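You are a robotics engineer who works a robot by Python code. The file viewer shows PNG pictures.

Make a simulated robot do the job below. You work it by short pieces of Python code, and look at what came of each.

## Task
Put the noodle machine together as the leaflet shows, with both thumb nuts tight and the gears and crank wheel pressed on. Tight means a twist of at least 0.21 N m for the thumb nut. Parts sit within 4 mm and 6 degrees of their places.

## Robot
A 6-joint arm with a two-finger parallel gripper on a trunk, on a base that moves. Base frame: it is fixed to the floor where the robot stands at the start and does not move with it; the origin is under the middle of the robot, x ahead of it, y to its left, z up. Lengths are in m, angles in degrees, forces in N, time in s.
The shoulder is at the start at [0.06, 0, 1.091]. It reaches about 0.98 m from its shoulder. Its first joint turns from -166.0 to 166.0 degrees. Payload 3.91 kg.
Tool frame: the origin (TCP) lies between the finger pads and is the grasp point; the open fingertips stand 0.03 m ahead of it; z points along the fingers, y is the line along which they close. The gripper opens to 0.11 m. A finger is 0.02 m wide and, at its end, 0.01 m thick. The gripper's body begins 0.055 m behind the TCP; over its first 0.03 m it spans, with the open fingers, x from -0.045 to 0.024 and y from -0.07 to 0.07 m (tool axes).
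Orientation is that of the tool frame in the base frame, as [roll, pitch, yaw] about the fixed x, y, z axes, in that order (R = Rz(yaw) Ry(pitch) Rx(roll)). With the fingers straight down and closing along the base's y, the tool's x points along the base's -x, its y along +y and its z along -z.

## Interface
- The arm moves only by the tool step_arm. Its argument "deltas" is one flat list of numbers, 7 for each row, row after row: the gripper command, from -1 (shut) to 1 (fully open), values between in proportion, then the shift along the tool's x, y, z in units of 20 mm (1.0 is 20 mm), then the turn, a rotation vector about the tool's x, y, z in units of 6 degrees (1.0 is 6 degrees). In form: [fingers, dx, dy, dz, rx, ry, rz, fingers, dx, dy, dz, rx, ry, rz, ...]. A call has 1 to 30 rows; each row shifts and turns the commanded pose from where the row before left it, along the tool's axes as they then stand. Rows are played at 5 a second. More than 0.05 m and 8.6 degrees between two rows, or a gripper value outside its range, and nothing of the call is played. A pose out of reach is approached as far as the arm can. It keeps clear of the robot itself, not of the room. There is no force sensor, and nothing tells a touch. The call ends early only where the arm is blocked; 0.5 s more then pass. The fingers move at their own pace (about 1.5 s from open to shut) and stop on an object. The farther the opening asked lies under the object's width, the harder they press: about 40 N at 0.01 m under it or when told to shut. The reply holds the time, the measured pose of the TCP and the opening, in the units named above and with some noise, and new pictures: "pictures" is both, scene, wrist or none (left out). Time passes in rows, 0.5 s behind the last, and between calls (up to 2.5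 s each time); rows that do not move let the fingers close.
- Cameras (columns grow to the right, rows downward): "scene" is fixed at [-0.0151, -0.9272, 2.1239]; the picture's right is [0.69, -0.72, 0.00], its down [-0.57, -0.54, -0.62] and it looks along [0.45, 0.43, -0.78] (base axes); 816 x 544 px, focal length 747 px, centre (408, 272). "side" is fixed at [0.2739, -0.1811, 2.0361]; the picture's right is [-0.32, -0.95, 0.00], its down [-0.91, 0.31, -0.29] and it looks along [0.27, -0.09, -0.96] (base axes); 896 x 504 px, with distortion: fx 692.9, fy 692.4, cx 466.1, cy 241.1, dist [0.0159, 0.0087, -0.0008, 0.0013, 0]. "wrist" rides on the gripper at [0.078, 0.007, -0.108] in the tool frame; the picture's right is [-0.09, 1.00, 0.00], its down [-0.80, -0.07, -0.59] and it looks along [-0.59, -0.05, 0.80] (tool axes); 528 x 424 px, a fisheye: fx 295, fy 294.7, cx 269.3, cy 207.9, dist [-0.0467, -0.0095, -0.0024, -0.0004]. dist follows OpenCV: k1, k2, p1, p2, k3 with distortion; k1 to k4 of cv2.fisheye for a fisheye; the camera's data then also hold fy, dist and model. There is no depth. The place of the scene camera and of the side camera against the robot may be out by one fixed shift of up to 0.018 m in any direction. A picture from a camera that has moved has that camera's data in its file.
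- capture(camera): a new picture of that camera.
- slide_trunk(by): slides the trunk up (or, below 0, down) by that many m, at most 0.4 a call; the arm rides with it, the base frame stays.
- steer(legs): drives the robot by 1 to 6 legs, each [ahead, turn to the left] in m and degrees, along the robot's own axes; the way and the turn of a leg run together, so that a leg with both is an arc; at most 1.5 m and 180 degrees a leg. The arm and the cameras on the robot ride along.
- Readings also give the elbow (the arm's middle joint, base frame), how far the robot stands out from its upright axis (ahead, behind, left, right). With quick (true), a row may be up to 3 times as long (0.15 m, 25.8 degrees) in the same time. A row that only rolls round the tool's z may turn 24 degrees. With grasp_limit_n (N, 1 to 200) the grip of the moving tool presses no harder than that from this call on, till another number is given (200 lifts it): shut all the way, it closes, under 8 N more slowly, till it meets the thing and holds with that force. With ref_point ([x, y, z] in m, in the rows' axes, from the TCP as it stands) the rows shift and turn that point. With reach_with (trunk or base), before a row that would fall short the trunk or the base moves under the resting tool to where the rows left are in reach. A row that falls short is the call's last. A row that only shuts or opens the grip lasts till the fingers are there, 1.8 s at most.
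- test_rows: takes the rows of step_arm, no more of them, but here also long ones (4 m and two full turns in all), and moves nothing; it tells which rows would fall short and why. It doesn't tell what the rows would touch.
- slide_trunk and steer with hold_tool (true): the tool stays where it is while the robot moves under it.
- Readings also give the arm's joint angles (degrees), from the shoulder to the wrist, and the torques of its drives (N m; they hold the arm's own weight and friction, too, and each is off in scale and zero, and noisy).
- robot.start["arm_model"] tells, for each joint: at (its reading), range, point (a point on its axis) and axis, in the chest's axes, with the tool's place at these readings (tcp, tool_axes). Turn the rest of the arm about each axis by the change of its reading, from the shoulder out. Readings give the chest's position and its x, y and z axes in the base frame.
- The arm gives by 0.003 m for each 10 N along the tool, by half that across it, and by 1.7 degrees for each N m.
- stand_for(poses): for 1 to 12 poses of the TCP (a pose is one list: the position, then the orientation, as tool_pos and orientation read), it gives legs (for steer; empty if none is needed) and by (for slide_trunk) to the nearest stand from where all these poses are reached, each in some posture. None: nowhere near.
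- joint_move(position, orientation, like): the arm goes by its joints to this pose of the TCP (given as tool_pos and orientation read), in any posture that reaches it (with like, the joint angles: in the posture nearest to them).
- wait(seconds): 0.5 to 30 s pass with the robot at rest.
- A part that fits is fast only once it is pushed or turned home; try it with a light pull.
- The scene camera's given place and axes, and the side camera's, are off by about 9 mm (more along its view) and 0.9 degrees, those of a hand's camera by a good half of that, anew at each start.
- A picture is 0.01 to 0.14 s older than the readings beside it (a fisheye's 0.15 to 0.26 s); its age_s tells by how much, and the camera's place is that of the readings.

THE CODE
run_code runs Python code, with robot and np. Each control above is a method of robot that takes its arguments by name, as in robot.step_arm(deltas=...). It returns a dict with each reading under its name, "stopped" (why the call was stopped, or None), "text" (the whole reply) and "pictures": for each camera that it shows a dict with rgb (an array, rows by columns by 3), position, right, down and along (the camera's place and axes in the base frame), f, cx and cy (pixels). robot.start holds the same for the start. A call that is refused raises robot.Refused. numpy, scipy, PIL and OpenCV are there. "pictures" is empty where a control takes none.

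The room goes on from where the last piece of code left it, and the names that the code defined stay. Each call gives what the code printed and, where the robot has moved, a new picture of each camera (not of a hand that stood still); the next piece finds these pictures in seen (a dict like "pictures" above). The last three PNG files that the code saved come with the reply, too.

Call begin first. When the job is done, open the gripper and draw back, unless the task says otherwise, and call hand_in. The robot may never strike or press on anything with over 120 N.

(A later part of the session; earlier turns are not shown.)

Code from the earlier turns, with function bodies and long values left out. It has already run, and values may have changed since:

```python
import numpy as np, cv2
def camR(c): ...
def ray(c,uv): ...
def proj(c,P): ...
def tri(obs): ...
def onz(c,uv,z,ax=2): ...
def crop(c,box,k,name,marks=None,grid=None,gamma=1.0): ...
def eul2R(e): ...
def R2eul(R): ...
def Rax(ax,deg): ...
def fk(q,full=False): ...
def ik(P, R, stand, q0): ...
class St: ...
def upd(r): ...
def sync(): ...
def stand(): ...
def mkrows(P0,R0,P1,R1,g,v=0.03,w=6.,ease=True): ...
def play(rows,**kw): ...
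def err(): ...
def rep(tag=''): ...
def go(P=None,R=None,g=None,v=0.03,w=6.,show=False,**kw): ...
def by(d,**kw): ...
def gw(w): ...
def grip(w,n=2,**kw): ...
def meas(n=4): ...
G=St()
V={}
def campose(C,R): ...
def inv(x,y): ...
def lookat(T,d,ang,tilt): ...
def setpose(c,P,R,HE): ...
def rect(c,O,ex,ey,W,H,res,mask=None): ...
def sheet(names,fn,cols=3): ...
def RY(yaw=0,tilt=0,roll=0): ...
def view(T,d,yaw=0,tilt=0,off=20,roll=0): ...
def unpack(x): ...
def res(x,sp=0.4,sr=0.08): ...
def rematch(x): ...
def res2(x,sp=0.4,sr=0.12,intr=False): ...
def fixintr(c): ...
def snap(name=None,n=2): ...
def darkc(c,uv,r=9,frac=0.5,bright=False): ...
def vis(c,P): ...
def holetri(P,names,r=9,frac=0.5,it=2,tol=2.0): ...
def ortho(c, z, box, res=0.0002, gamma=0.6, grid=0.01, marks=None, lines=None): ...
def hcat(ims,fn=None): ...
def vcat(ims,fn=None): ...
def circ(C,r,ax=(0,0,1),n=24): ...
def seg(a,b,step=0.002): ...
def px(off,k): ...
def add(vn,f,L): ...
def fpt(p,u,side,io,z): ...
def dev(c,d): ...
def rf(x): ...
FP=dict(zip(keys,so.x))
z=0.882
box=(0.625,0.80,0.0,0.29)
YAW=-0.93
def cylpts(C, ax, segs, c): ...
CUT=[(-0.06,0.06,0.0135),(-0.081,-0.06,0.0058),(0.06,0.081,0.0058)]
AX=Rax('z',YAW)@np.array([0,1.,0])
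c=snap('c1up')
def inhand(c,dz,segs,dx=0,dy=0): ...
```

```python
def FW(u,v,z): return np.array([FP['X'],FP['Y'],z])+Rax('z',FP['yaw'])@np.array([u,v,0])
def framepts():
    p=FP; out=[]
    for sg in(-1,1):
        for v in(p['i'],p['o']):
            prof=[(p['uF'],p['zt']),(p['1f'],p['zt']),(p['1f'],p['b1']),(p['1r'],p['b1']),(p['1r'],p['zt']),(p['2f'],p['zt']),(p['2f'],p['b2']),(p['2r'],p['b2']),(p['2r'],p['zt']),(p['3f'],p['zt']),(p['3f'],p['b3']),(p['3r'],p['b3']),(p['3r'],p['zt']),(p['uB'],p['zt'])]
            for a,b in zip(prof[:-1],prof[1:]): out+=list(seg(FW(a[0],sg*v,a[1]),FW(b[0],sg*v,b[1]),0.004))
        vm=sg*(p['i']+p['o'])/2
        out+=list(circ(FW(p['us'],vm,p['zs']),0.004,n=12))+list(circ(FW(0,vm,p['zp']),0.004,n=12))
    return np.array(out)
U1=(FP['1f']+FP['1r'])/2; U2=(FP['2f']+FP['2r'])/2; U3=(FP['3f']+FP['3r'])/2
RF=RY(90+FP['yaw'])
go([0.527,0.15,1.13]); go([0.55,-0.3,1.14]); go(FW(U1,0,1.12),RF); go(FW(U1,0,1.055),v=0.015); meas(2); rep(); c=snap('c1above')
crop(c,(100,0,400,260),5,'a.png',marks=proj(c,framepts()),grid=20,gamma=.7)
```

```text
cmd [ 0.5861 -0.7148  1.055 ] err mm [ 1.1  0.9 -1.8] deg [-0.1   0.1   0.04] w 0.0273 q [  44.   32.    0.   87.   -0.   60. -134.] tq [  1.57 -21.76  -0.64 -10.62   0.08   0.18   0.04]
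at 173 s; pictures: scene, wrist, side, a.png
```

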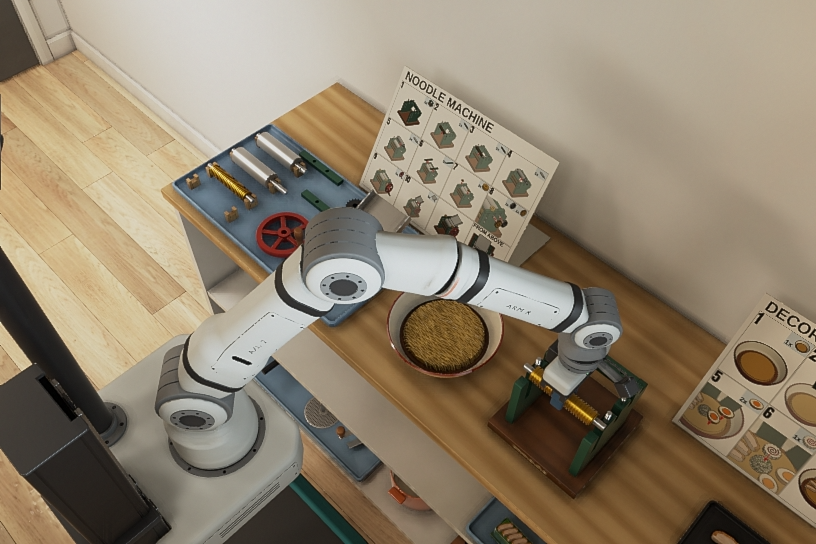

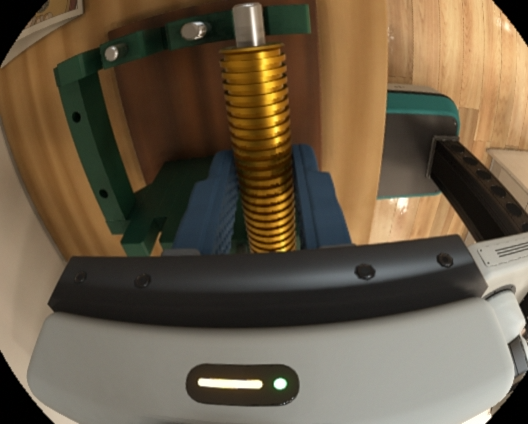

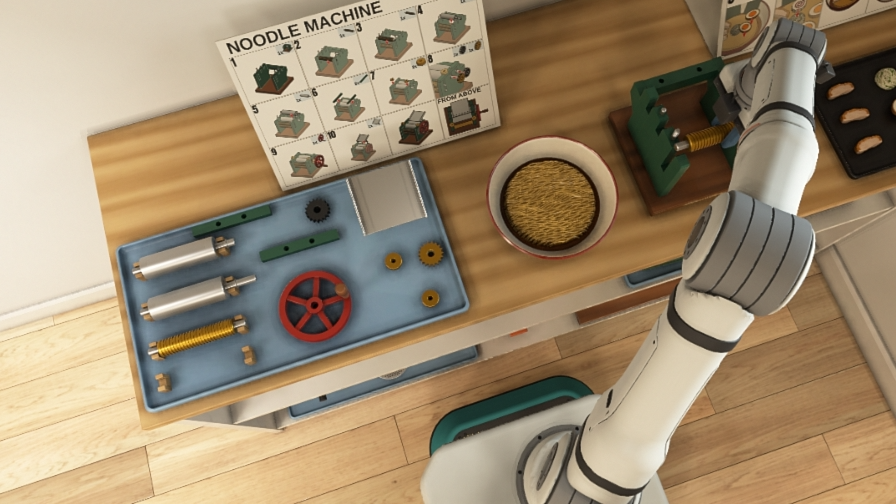

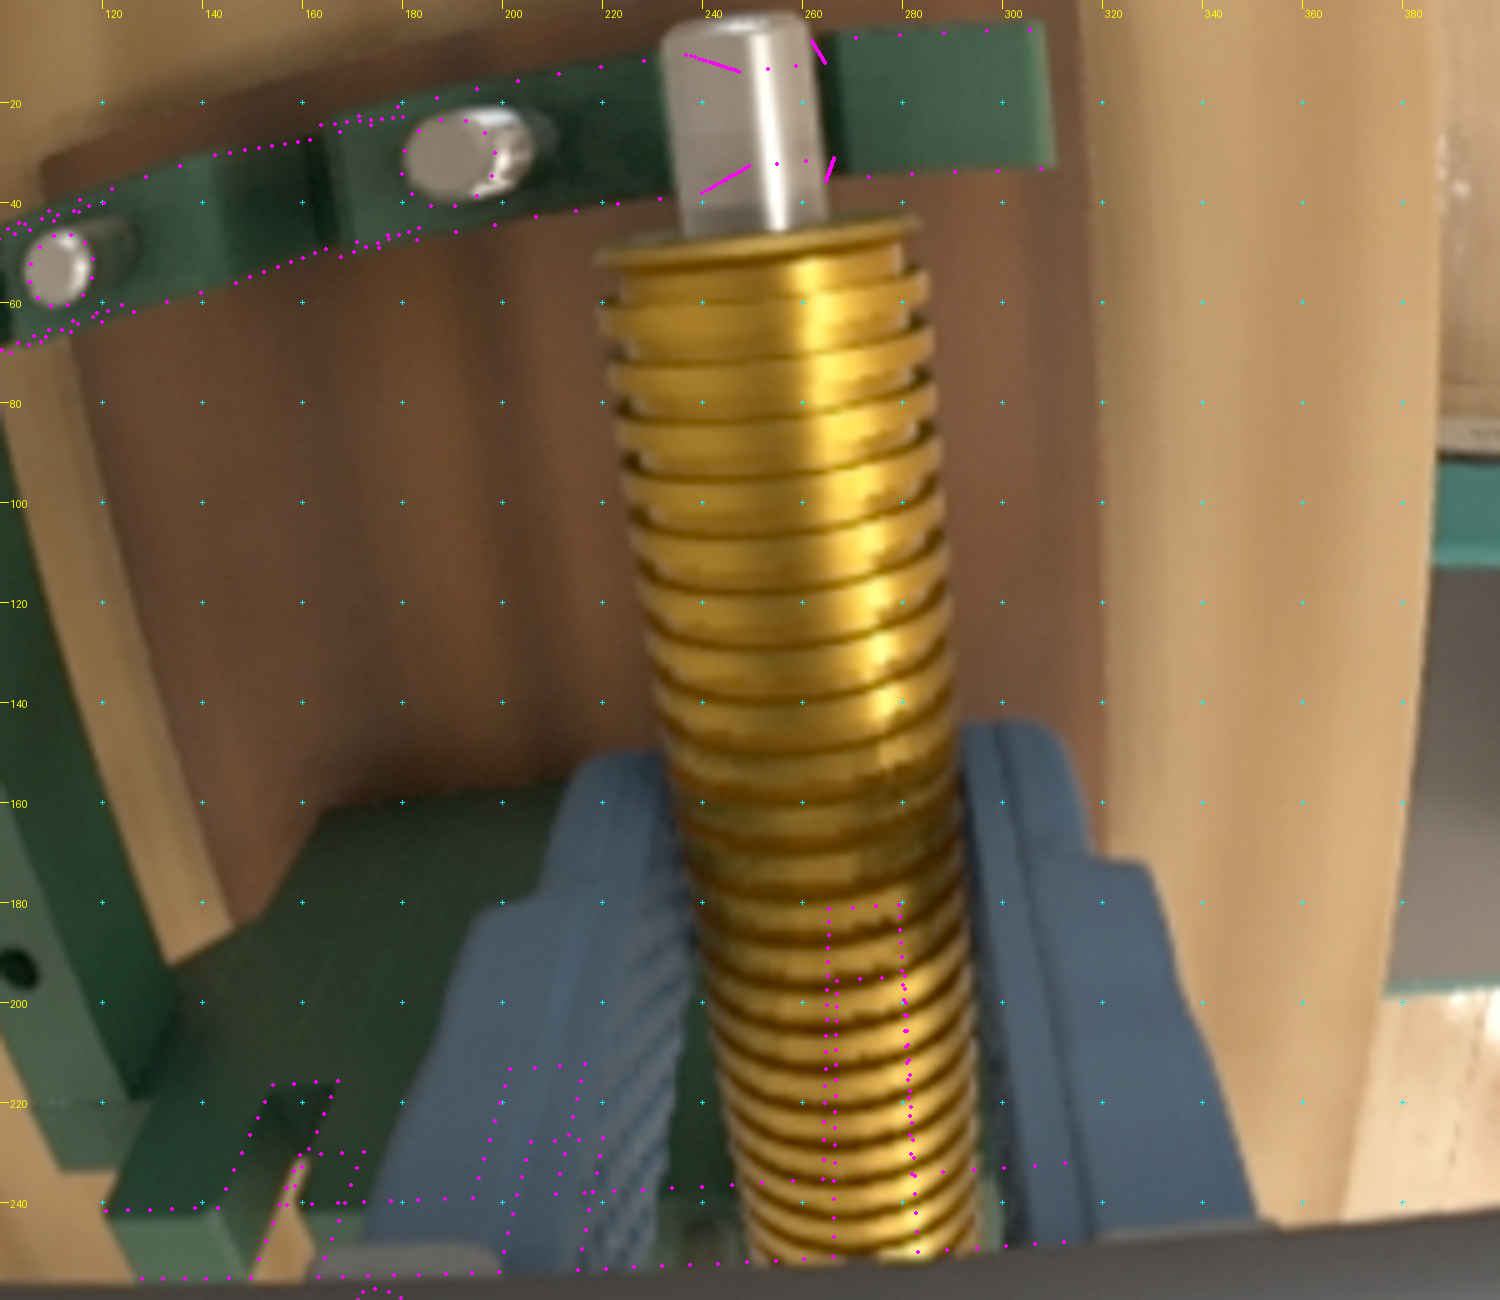

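```python
def stepto(P,step=0.006,lim=3.5,R=None,n=1,pr=True):
    P=np.array(P,float); P0=G.P.copy(); N=max(1,int(np.ceil(np.linalg.norm(P-P0)/step))); d=(P-P0)/np.linalg.norm(P-P0)
    meas(1); e0=err()[0]
    for i in range(1,N+1):
        go(P0+(P-P0)*i/N,R,v=max(0.002,step/2),ease=False) if False else play(mkrows(G.P,G.R,P0+(P-P0)*i/N,G.R,G.g,v=max(0.002,step/2),ease=False))
        meas(n); e,a=err()
        if pr: print(G.P.round(4),'e',e.round(1),'a',a.round(1),'tq',G.tq[[0,1,3,4,5,6]].round(2),'w',G.w)
        if -(e-e0)@d>lim: print('contact'); return False
    return True
ok=stepto(FW(U1,0,1.02),0.006)
c=snap('c1in'); crop(c,(100,0,400,260),4,'a.png',marks=proj(c,framepts()),grid=20,gamma=.7)
if ok: ok=stepto(FW(U1,0,0.975),0.012)
if ok: ok=stepto(FW(U1,0,0.9645),0.002)
c=snap('c1down'); crop(c,(100,0,400,260),4,'b.png',marks=proj(c,framepts()),grid=20,gamma=.7)
```

```text
[ 0.5861 -0.7148  1.0492] e [-1.1 -0.1 -1.8] a [-0.1  0.1  0. ] tq [  1.5  -22.01 -10.95   0.07   0.19   0.07] w 0.0273
[ 0.5861 -0.7148  1.0433] e [-0.3  0.1 -2.1] a [-0.1  0.1  0. ] tq [  1.63 -21.91 -10.71   0.1    0.19   0.03] w 0.0273
[ 0.5861 -0.7148  1.0375] e [ 0.3  0.5 -1.8] a [-0.1  0.1  0. ] tq [  1.8  -22.11 -10.39   0.12   0.17   0.04] w 0.0273
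[ 0.5861 -0.7148  1.0317] e [-0.6  1.  -1.6] a [-0.1  0.1  0.1] tq [  1.88 -22.04 -10.58   0.13   0.27  -0.01] w 0.0273
[ 0.5861 -0.7148  1.0258] e [-0.7 -0.2 -1.1] a [-0.1  0.   0.1] tq [  2.45 -22.46 -10.27  -0.15   0.51   0.01] w 0.0273
[ 0.5861 -0.7148  1.02  ] e [ 0.1  0.2 -1. ] a [-0.1  0.1  0.1] tq [  1.71 -22.39 -10.44   0.01   0.19   0.09] w 0.0273
[ 0.5861 -0.7148  1.0088] e [-0.1  0.4 -1.5] a [-0.1  0.   0.1] tq [  2.96 -22.32  -9.49  -0.28   0.54   0.03] w 0.0273
[ 0.5861 -0.7148  0.9975] e [-0.3  1.  -1.7] a [-0.1  0.   0.1] tq [  2.27 -22.3   -9.61   0.05   0.49  -0.02] w 0.0273
[ 0.5861 -0.7148  0.9862] e [-1.6 -0.  -1.2] a [-0.1  0.   0.1] tq [  2.03 -22.32  -9.26  -0.01   0.44   0.09] w 0.0273
[ 0.5861 -0.7148  0.975 ] e [-0.2  1.  -1.6] a [-0.1  0.1  0.1] tq [  1.6  -22.55  -9.71   0.06   0.21   0.11] w 0.0273
[ 0.5861 -0.7148  0.9732] e [-1.7 -0.6 -1.8] a [-0.1  0.   0.1] tq [  2.1  -22.28  -8.96   0.02   0.42  -0.01] w 0.0273
[ 0.5861 -0.7148  0.9715] e [ 0.5  0.7 -2.2] a [-0.1  0.   0.1] tq [  2.18 -22.51  -9.13  -0.07   0.4    0.07] w 0.0273
[ 0.5861 -0.7148  0.9698] e [ 0.1  0.9 -0.1] a [-0.1  0.1  0.1] tq [  1.65 -22.44  -8.89  -0.11   0.19   0.1 ] w 0.0273
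[ 0.5861 -0.7148  0.968 ] e [-0.9  0.2  0.2] a [-0.1  0.   0.1] tq [  2.81 -20.54  -8.34  -0.26   0.22   0.07] w 0.0273
[ 0.5861 -0.7148  0.9662] e [-1.   0.2  1.9] a [-0.1 -0.1  0.1] tq [  1.45 -18.08  -5.35   0.08   0.74   0.04] w 0.0273
contact
at 193 s; pictures: scene, wrist, side, a.png, b.png
```

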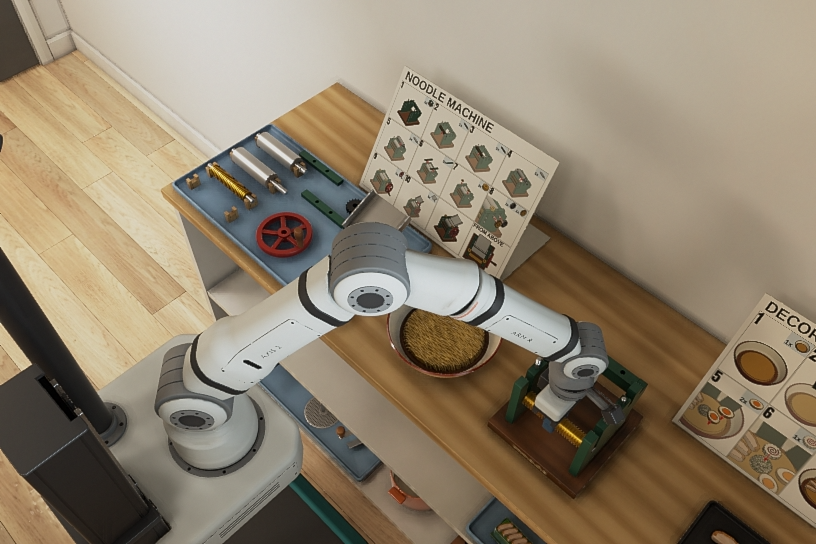

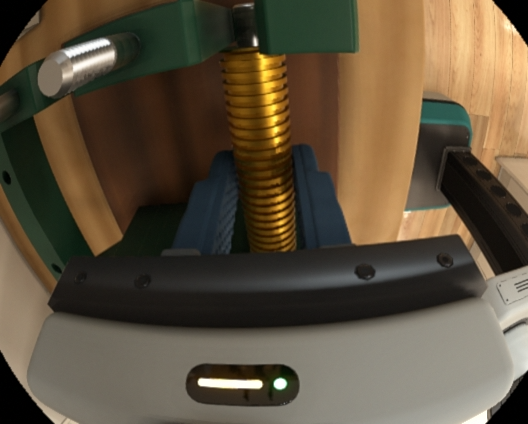

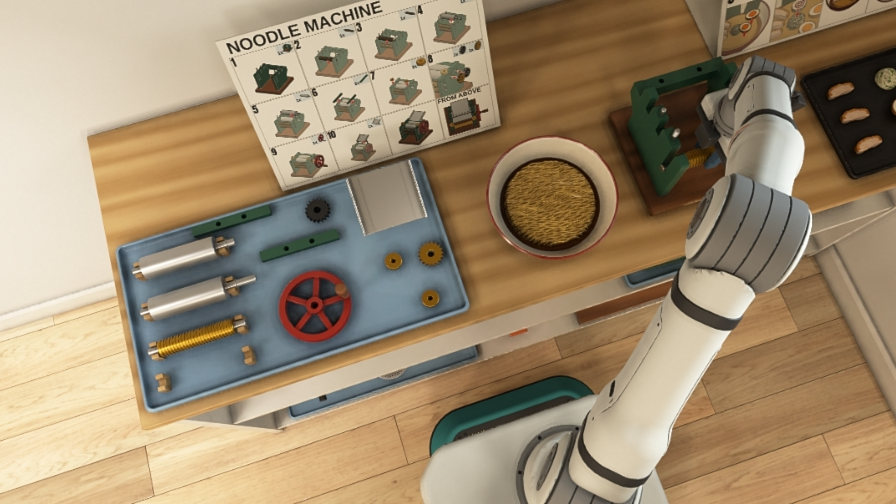

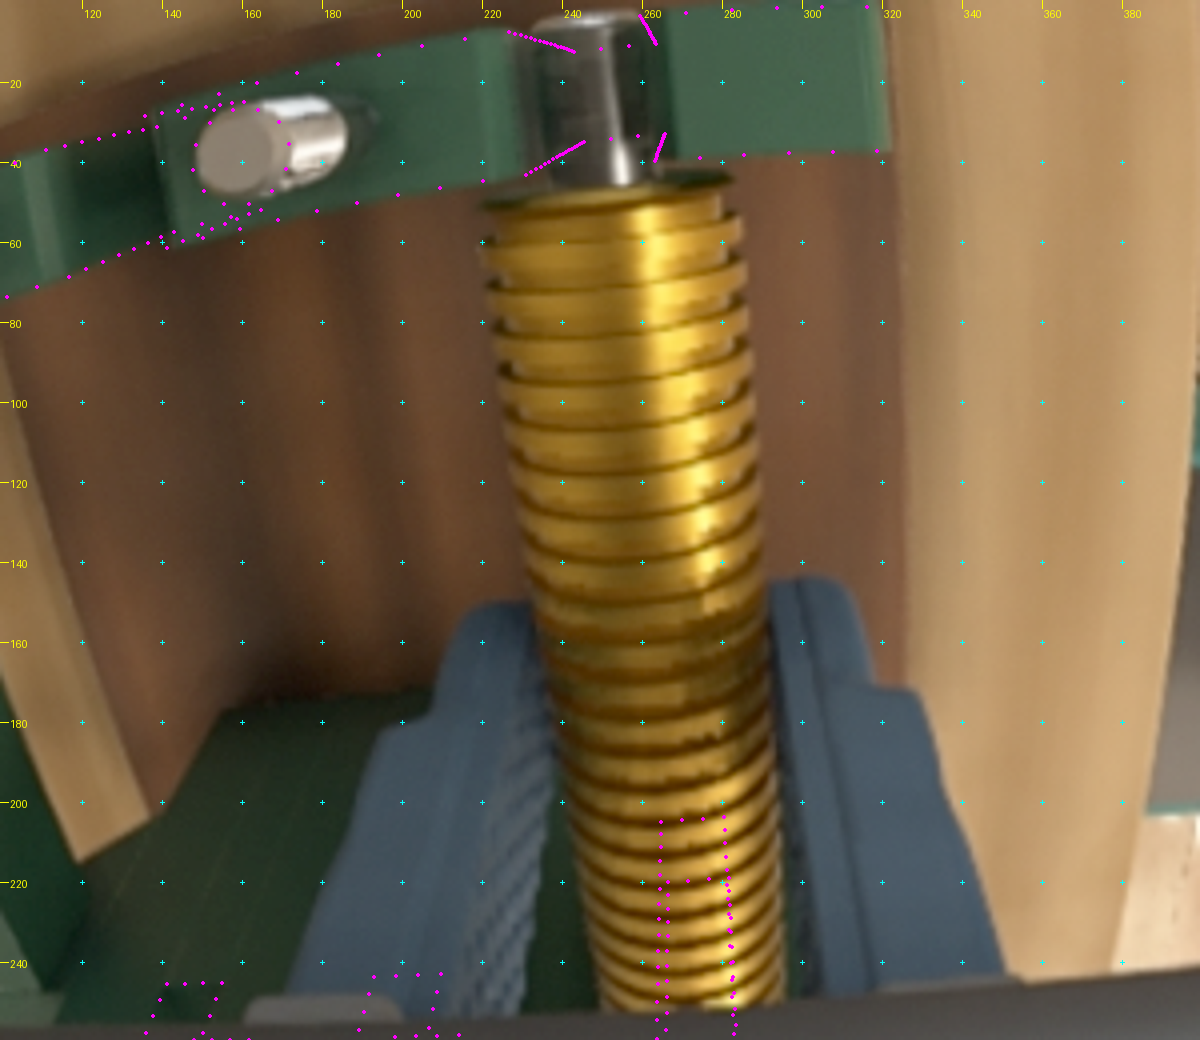

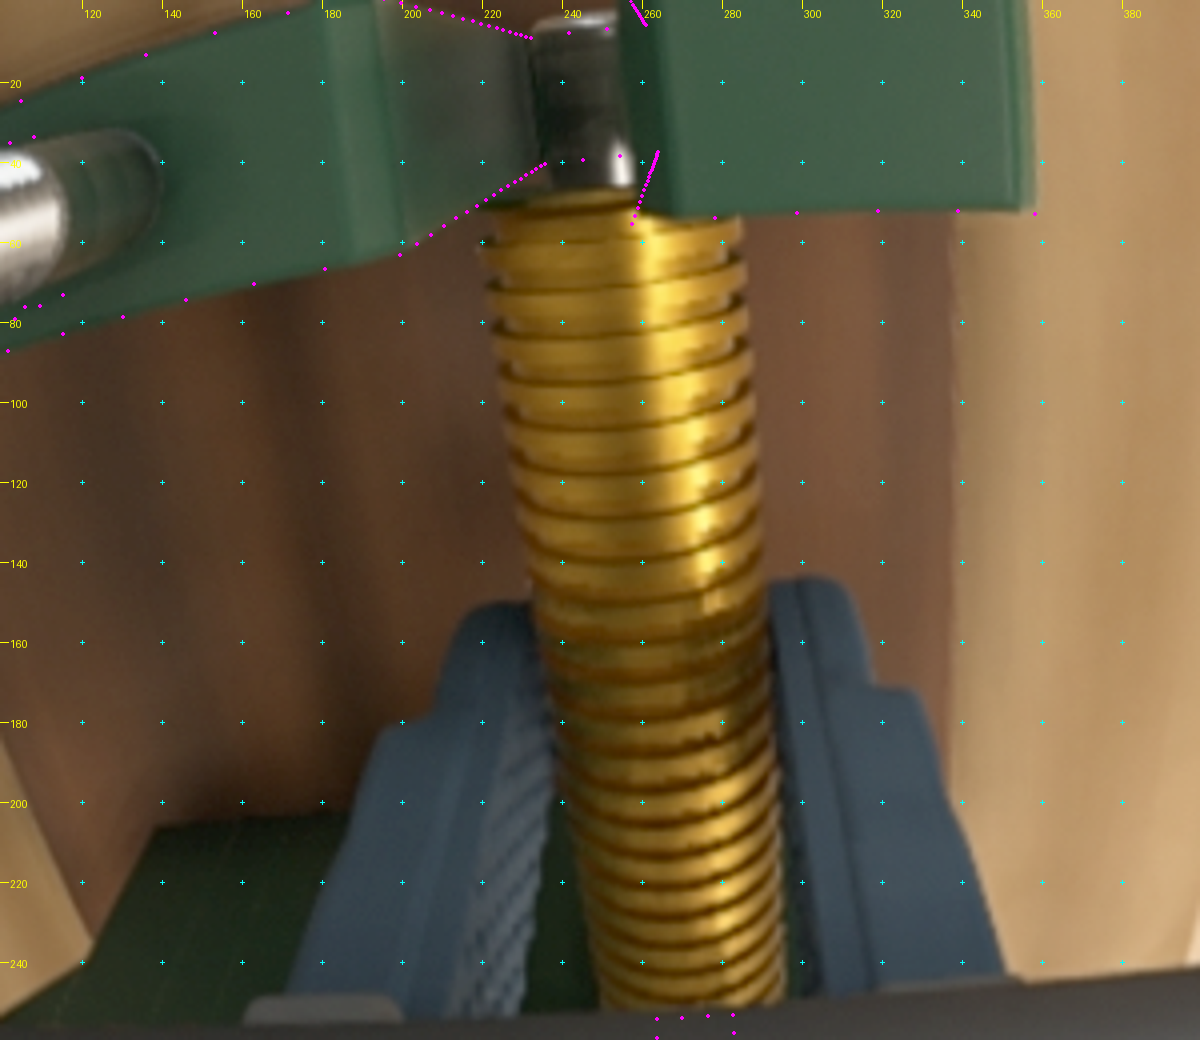

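```python
go(FW(U1,0,0.968)); grip(0.042,4); go(FW(U1,0,1.06),v=0.015); go(FW(U1,0,1.10)); meas(1); c=snap('c1done')
crop(c,(100,0,400,260),4,'a.png',marks=proj(c,cylpts(FW(U1,0,0.9435),AX,CUT,c)),grid=20,gamma=.7)
go([0.57,-0.6,1.14]); go([0.57,0.1,1.13],RY(90+YAW)); go([0.582,0.1943,1.05]); go([0.582,0.1943,0.96]); meas(1); c=snap('c2pre')
crop(c,(150,0,400,260),4,'b.png',marks=proj(c,cylpts([0.582,0.1943,0.8845],AX,CUT,c)),grid=20)
```

```text
at 210 s; pictures: scene, wrist, side, a.png, b.png
```

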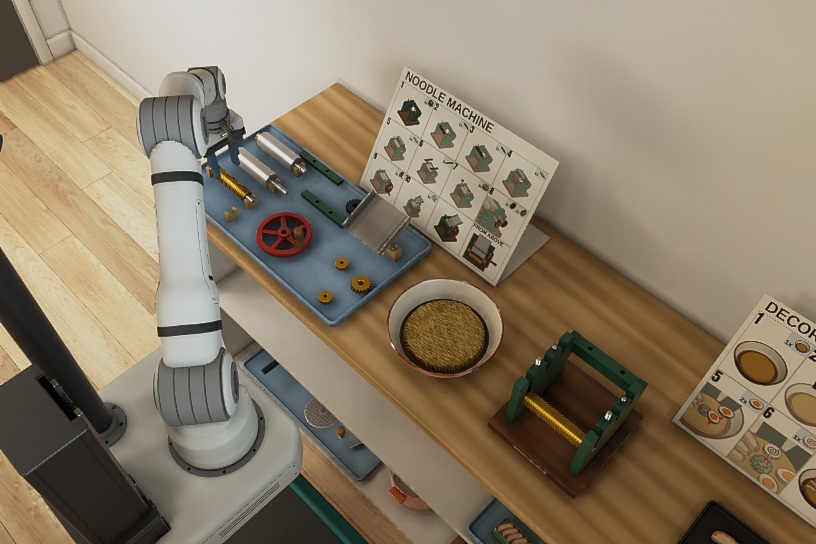

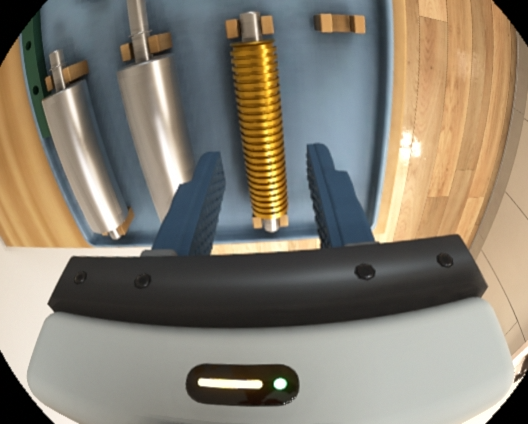

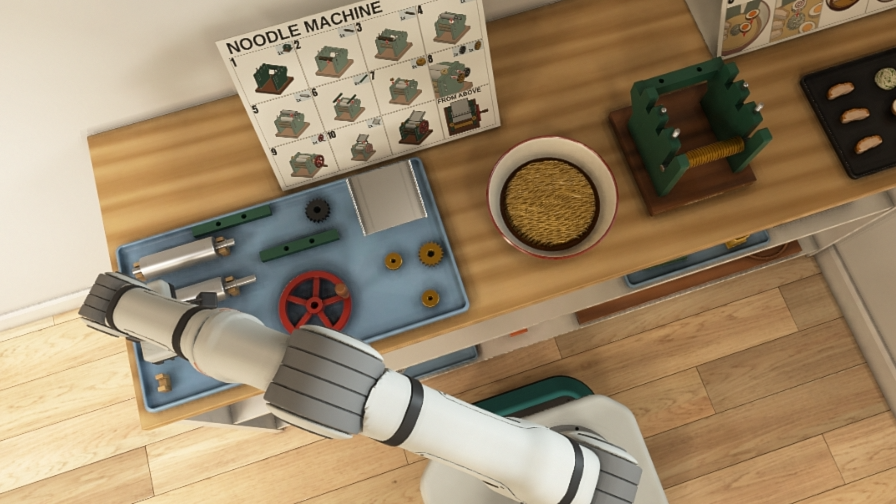

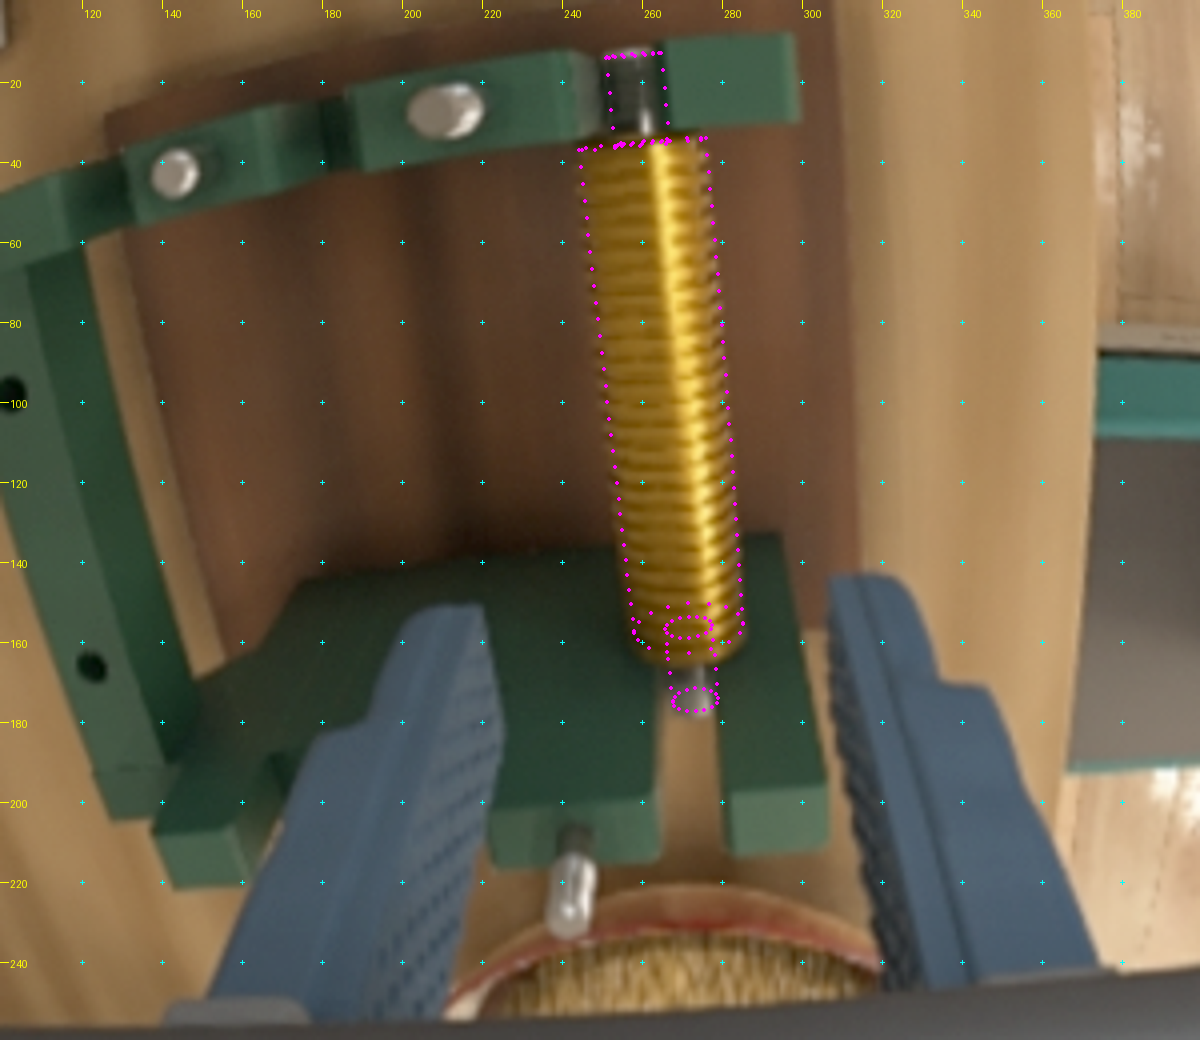

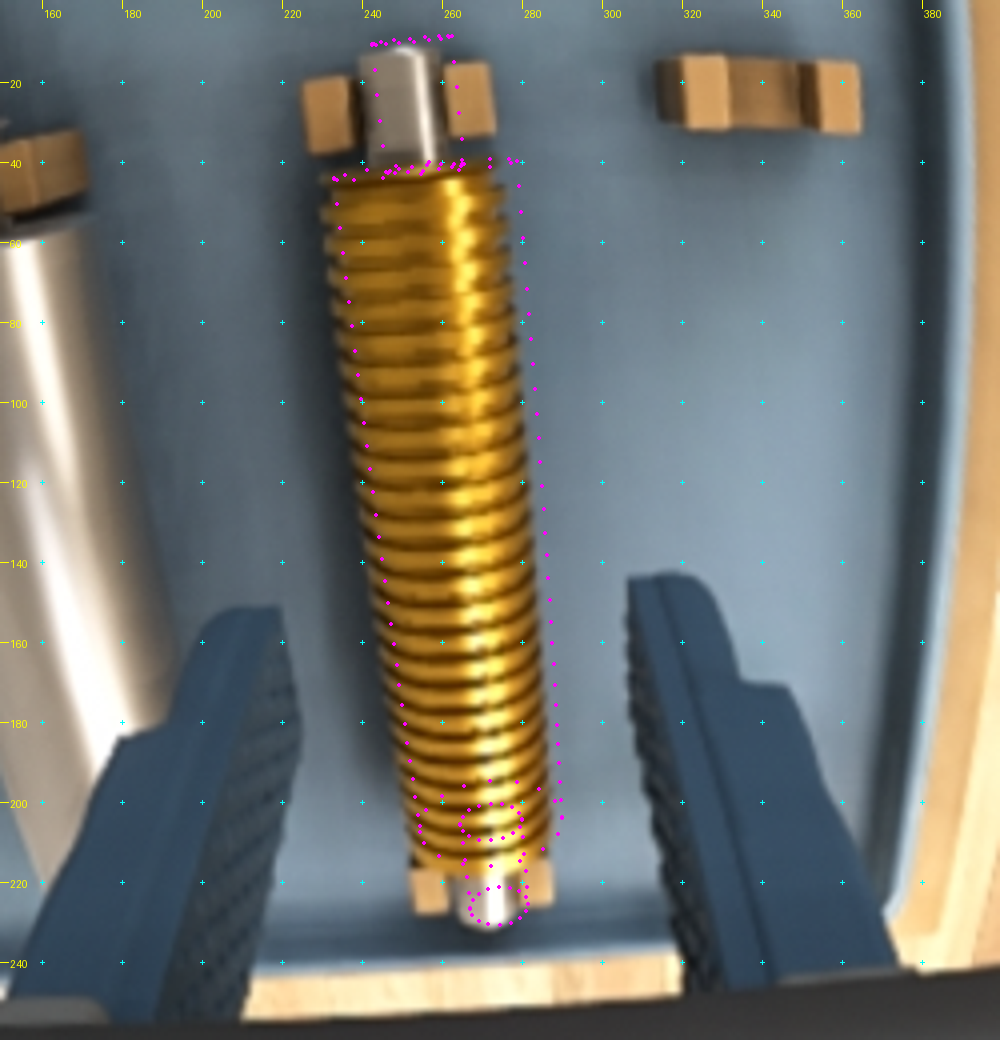

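```python
go([0.5838,0.1951,0.96]); go([0.5838,0.1951,0.908],v=0.015); grip(0.0,3); meas(1); rep('gripped')
by([0,0,0.03],v=0.008); by([0,0,0.08]); meas(1); c=snap('c2up')
crop(c,(150,0,400,260),4,'a.png',marks=inhand(c,0.023,CUT),grid=20)
go([0.57,0.15,1.13]); go([0.57,-0.3,1.14]); go(FW(U1,0,1.12),RF); go(FW(U1,0,1.045),v=0.015); meas(1); rep(); c=snap('c2above')
crop(c,(100,0,400,260),4,'b.png',marks=proj(c,framepts()),grid=20,gamma=.7)
```

```text
gripped cmd [0.5838 0.1951 0.908 ] err mm [-0.8 -1.4 -1.2] deg [-0.1  -0.1   0.13] w 0.0273 q [-51.  51.   0.  78.   0.  51. -39.] tq [  1.51 -20.92  -0.51  -6.88  -0.03   0.45   0.17]
 cmd [ 0.5861 -0.7148  1.045 ] err mm [-1.7 -0.  -2.6] deg [-0.2   0.    0.14] w 0.0273 q [  44.   33.    0.   88.   -0.   59. -134.] tq [  1.87 -21.83  -0.62 -10.38   0.14   0.18   0.03]
at 230 s; pictures: scene, wrist, side, a.png, b.png
```

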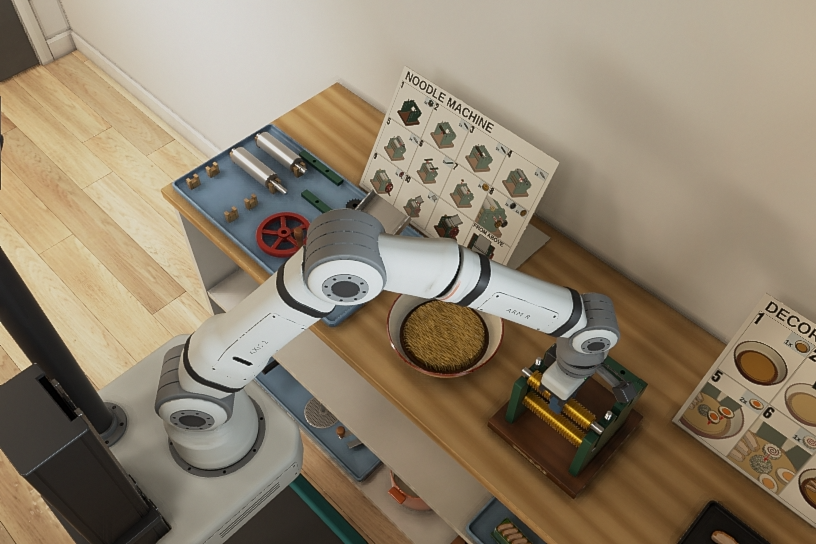

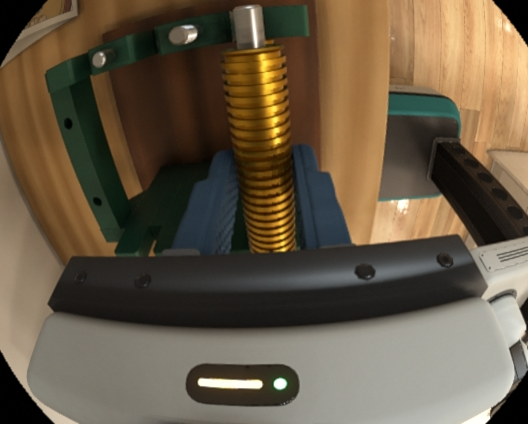

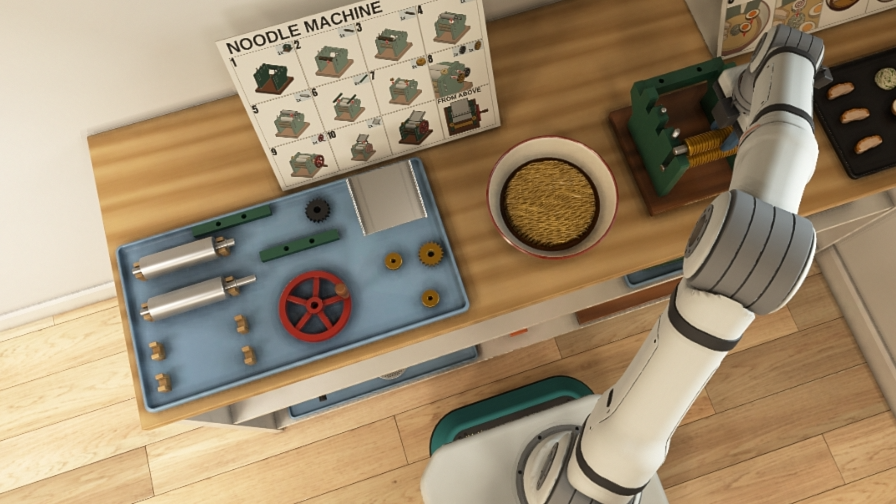

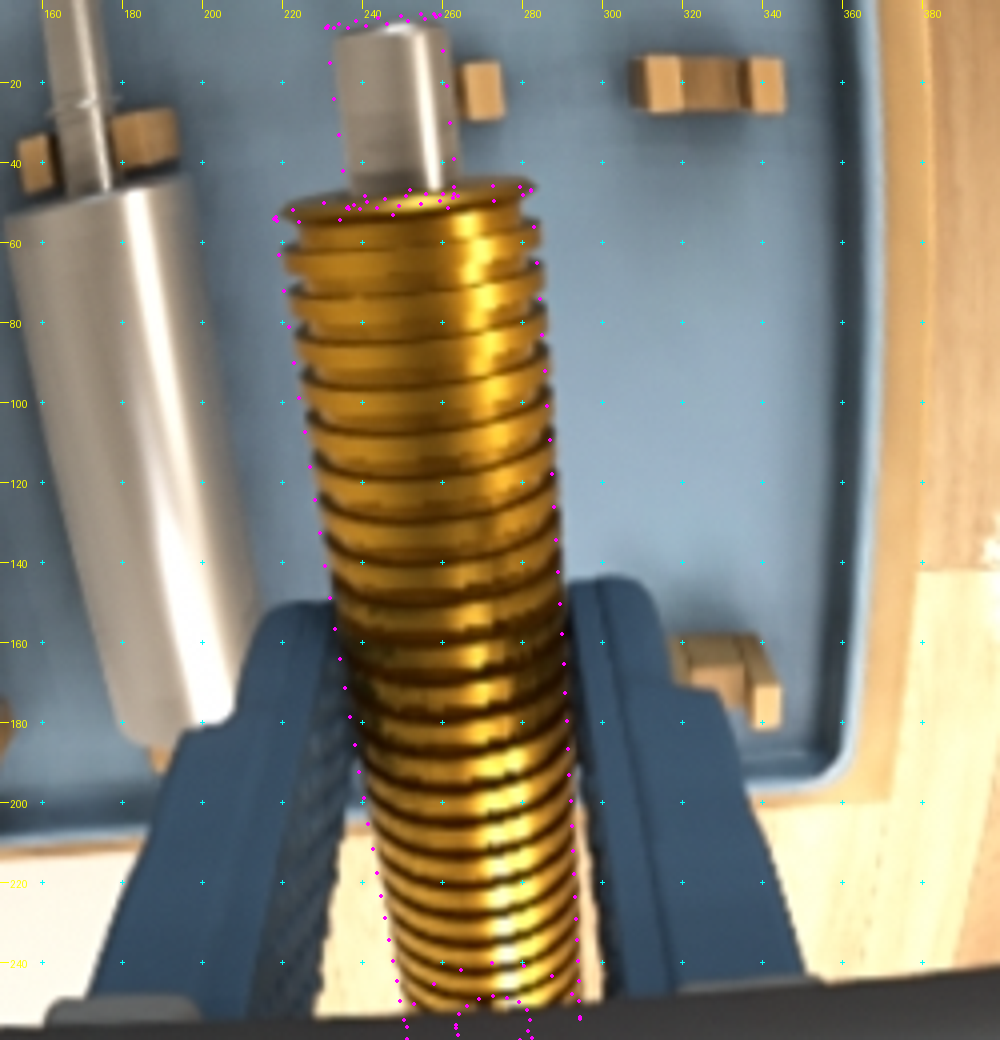

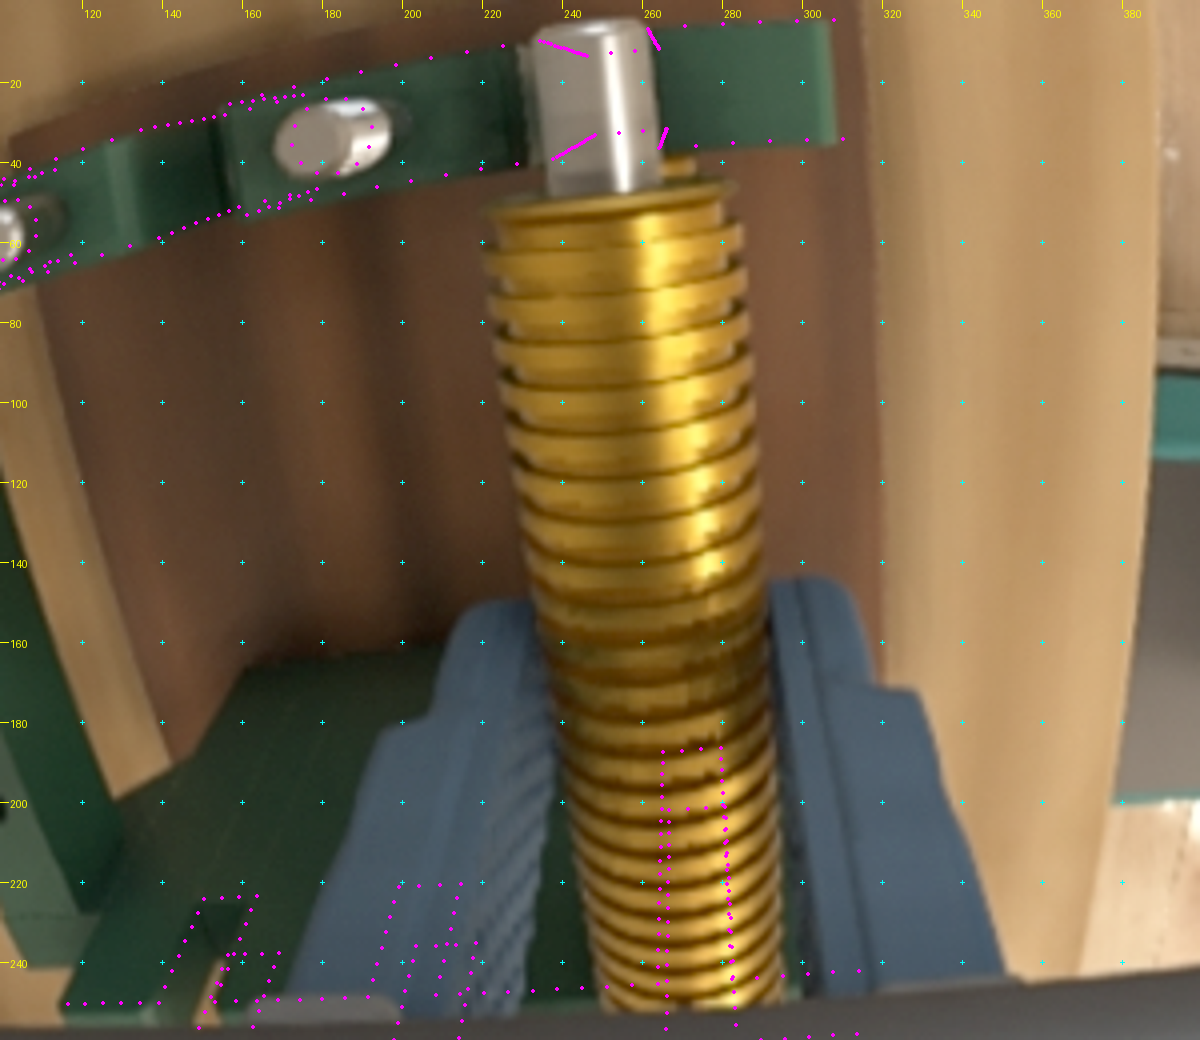

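```python
ok=stepto(FW(U1+0.0009,0,1.004),0.01)
if ok: ok=stepto(FW(U1+0.0009,0,0.990),0.002,lim=2.8)
c=snap('c2down'); crop(c,(100,0,400,260),4,'b.png',marks=proj(c,framepts()),grid=20,gamma=.7)
```

```text
[ 0.5863 -0.7148  1.0368] e [-1.6 -1.8 -0.5] a [-0.2 -0.1  0.1] tq [  2.14 -21.32  -9.59  -0.04   0.42   0.03] w 0.0273
[ 0.5865 -0.7148  1.0286] e [-0.5 -1.1 -3. ] a [-0.2 -0.1  0.1] tq [  3.22 -21.87  -9.12  -0.41   0.79   0.04] w 0.0273
[ 0.5867 -0.7148  1.0204] e [-1.2 -0.2 -4.1] a [-0.1  0.   0.1] tq [  2.09 -21.16  -8.1   -0.06   1.16   0.06] w 0.0273
[ 0.5868 -0.7148  1.0122] e [-2.6 -0.1 -2.7] a [-0.2  0.1  0. ] tq [  1.74 -21.98  -9.63   0.05   0.54   0.07] w 0.0273
[ 0.587  -0.7148  1.004 ] e [-1.7 -0.4 -2.2] a [-0.2  0.1  0. ] tq [  1.46 -22.5   -9.23   0.16   0.58   0.07] w 0.0273
[ 0.587  -0.7148  1.0022] e [-1.4 -0.9 -2.2] a [-0.2  0.   0. ] tq [  1.18 -21.46  -8.59   0.18   0.69   0.06] w 0.0273
[ 0.587  -0.7148  1.0005] e [-1.2 -1.1 -1.2] a [-0.2  0.   0. ] tq [  1.43 -21.37  -8.54   0.24   0.7    0.04] w 0.0273
[ 0.587  -0.7148  0.9988] e [-1.3  0.3 -0.8] a [-0.2  0.   0. ] tq [  1.2  -21.06  -8.02   0.23   0.72   0.04] w 0.0273
[ 0.587  -0.7148  0.997 ] e [-1.3  0.3  1. ] a [-0.2  0.   0. ] tq [  1.29 -18.96  -6.51   0.21   0.8    0.05] w 0.0273
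contact
at 241 s; pictures: scene, wrist, side, b.png
```

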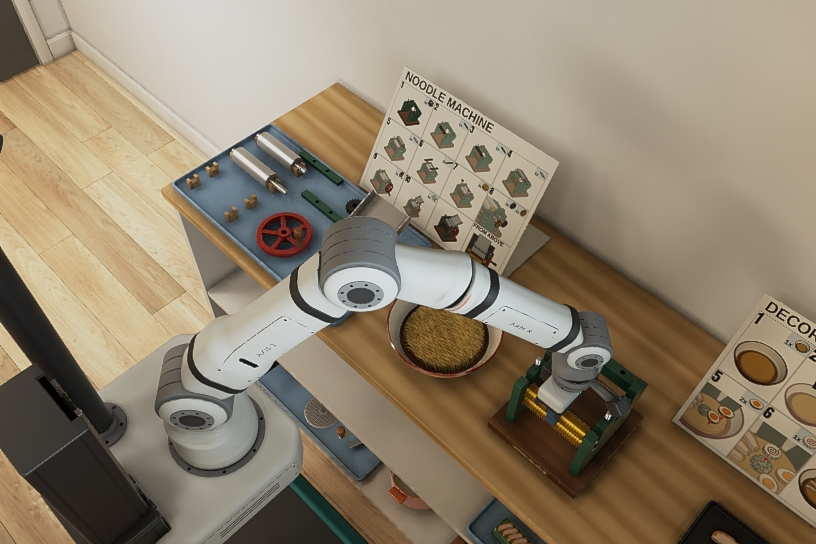

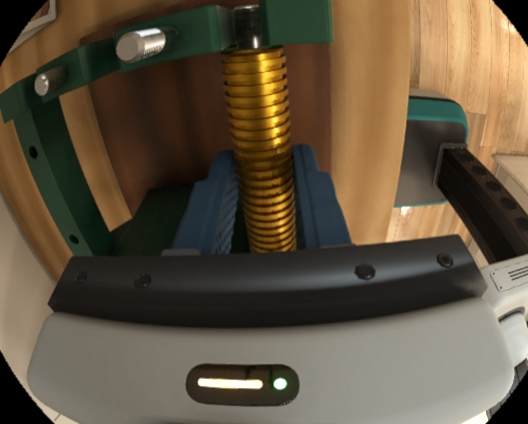

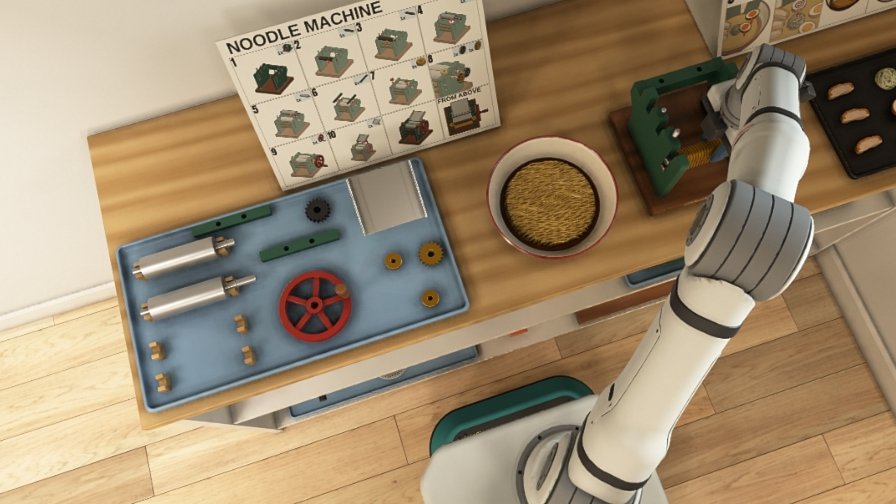

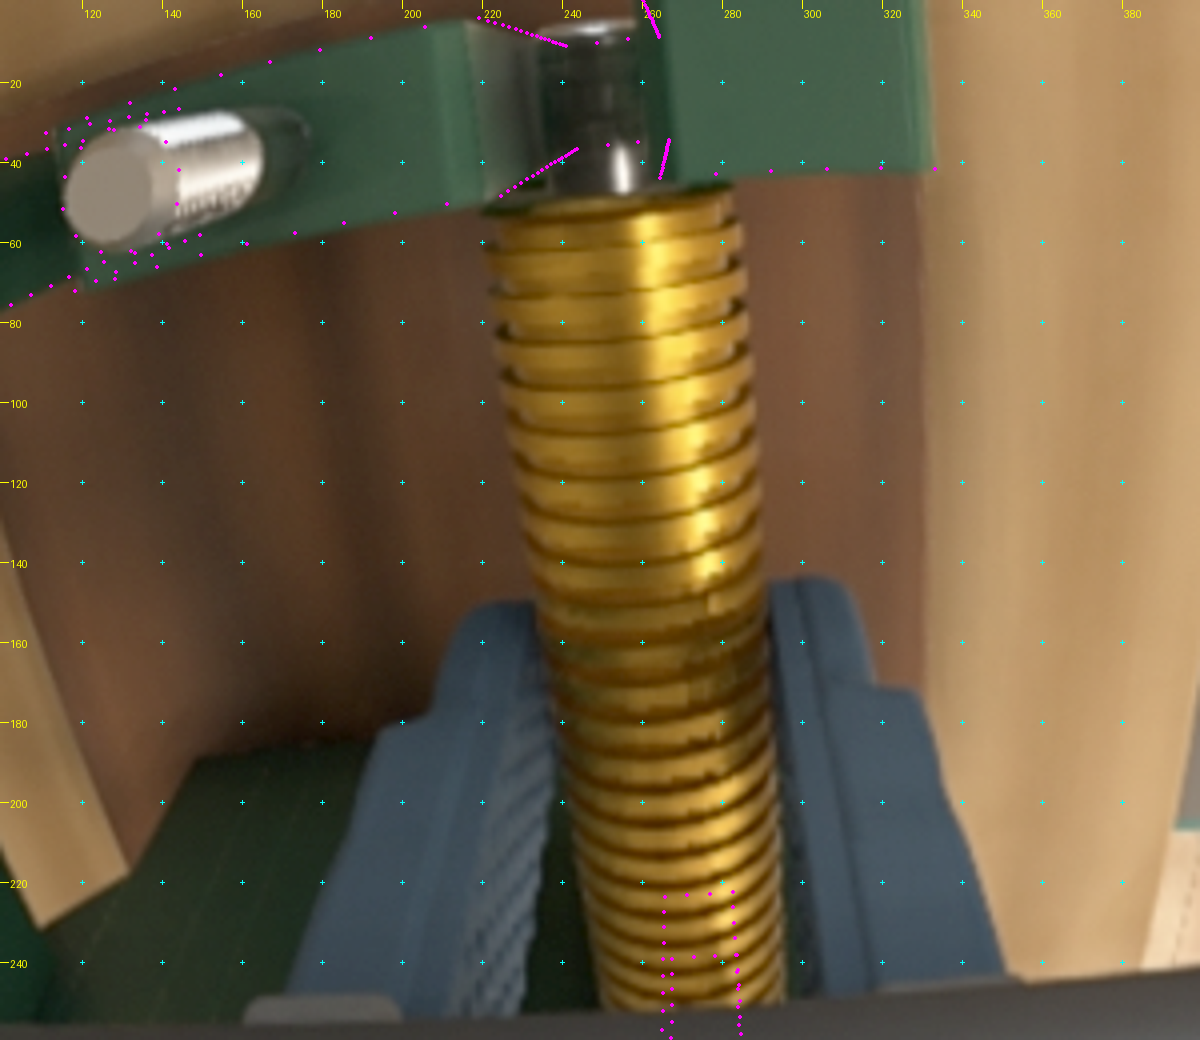

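```python
go(FW(U1+0.0005,0,0.998)); grip(0.042,4); go(FW(U1,0,1.06),v=0.015); rep(); go(FW(U1,0,1.10)); meas(1); rep(); c=snap('c2done')
crop(c,(100,0,400,260),4,'a.png',marks=proj(c,np.r_[framepts(),cylpts(FW(U1,0,0.9725),AX,CUT,c)]),grid=20,gamma=.7)
LONG=[(-0.061,0.061,0.02),(-0.083,-0.061,0.0058),(0.061,0.081,0.0058),(-0.116,-0.083,0.005)]
SHORT=[(-0.061,0.061,0.02),(-0.083,-0.061,0.0058),(0.061,0.081,0.0058),(-0.096,-0.083,0.005)]
go([0.57,-0.6,1.14]); rep(); go([0.6,0.1,1.13],RY(90+YAW),g=gw(0.056)); rep(); go([0.652,0.1935,1.05]); rep(); go([0.652,0.1935,0.97]); meas(1); rep(); c=snap('r1pre')
crop(c,(150,0,400,260),4,'b.png',marks=proj(c,cylpts([0.652,0.1935,0.8845],AX,LONG,c)),grid=20)
```

```text
cmd [ 0.5861 -0.7148  1.06  ] err mm [-3.8 -0.4 -2.8] deg [-0.1  -0.1   0.04] w 0.042 q [  44.   32.    0.   87.    0.   61. -134.] tq [  1.65 -18.67  -0.53  -8.68   0.13   0.21   0.05]
 cmd [ 0.5861 -0.7148  1.1   ] err mm [-3.   0.2 -1.2] deg [-0.1  -0.1   0.04] w 0.042 q [  44.   30.    0.   84.    0.   66. -134.] tq [  1.44 -17.62  -0.67  -8.87   0.07   0.13   0.01]
 cmd [ 0.57 -0.6   1.14] err mm [-3.1 -0.8 -0.8] deg [-0.1  -0.1   0.04] w 0.042 q [  36.   16.    0.   99.    0.   65. -126.] tq [  2.02 -13.32  -0.65  -8.95   0.21   0.27  -0.07]
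 cmd [0.6  0.1  1.13] err mm [-1.2  1.7 -1.9] deg [-0.1   0.    0.03] w 0.0561 q [-44.  29.   0.  80.  -0.  70. -46.] tq [  1.58 -18.05  -0.42  -8.08   0.27   0.12  -0.01]
 cmd [0.652  0.1935 1.05  ] err mm [-0.9  0.3 -1.1] deg [-0.1   0.    0.03] w 0.0561 q [-47.  49.   0.  58.  -0.  73. -43.] tq [  1.78 -23.27  -0.41  -8.61   0.15   0.1   -0.06]
 cmd [0.652  0.1935 0.97  ] err mm [ 0.1 -0.7 -0.3] deg [-0.1   0.    0.03] w 0.0561 q [-47.  53.   0.  63.  -0.  64. -43.] tq [  1.5  -24.    -0.59  -8.48   0.12   0.21   0.02]
at 258 s; pictures: scene, wrist, side, a.png, b.png
```

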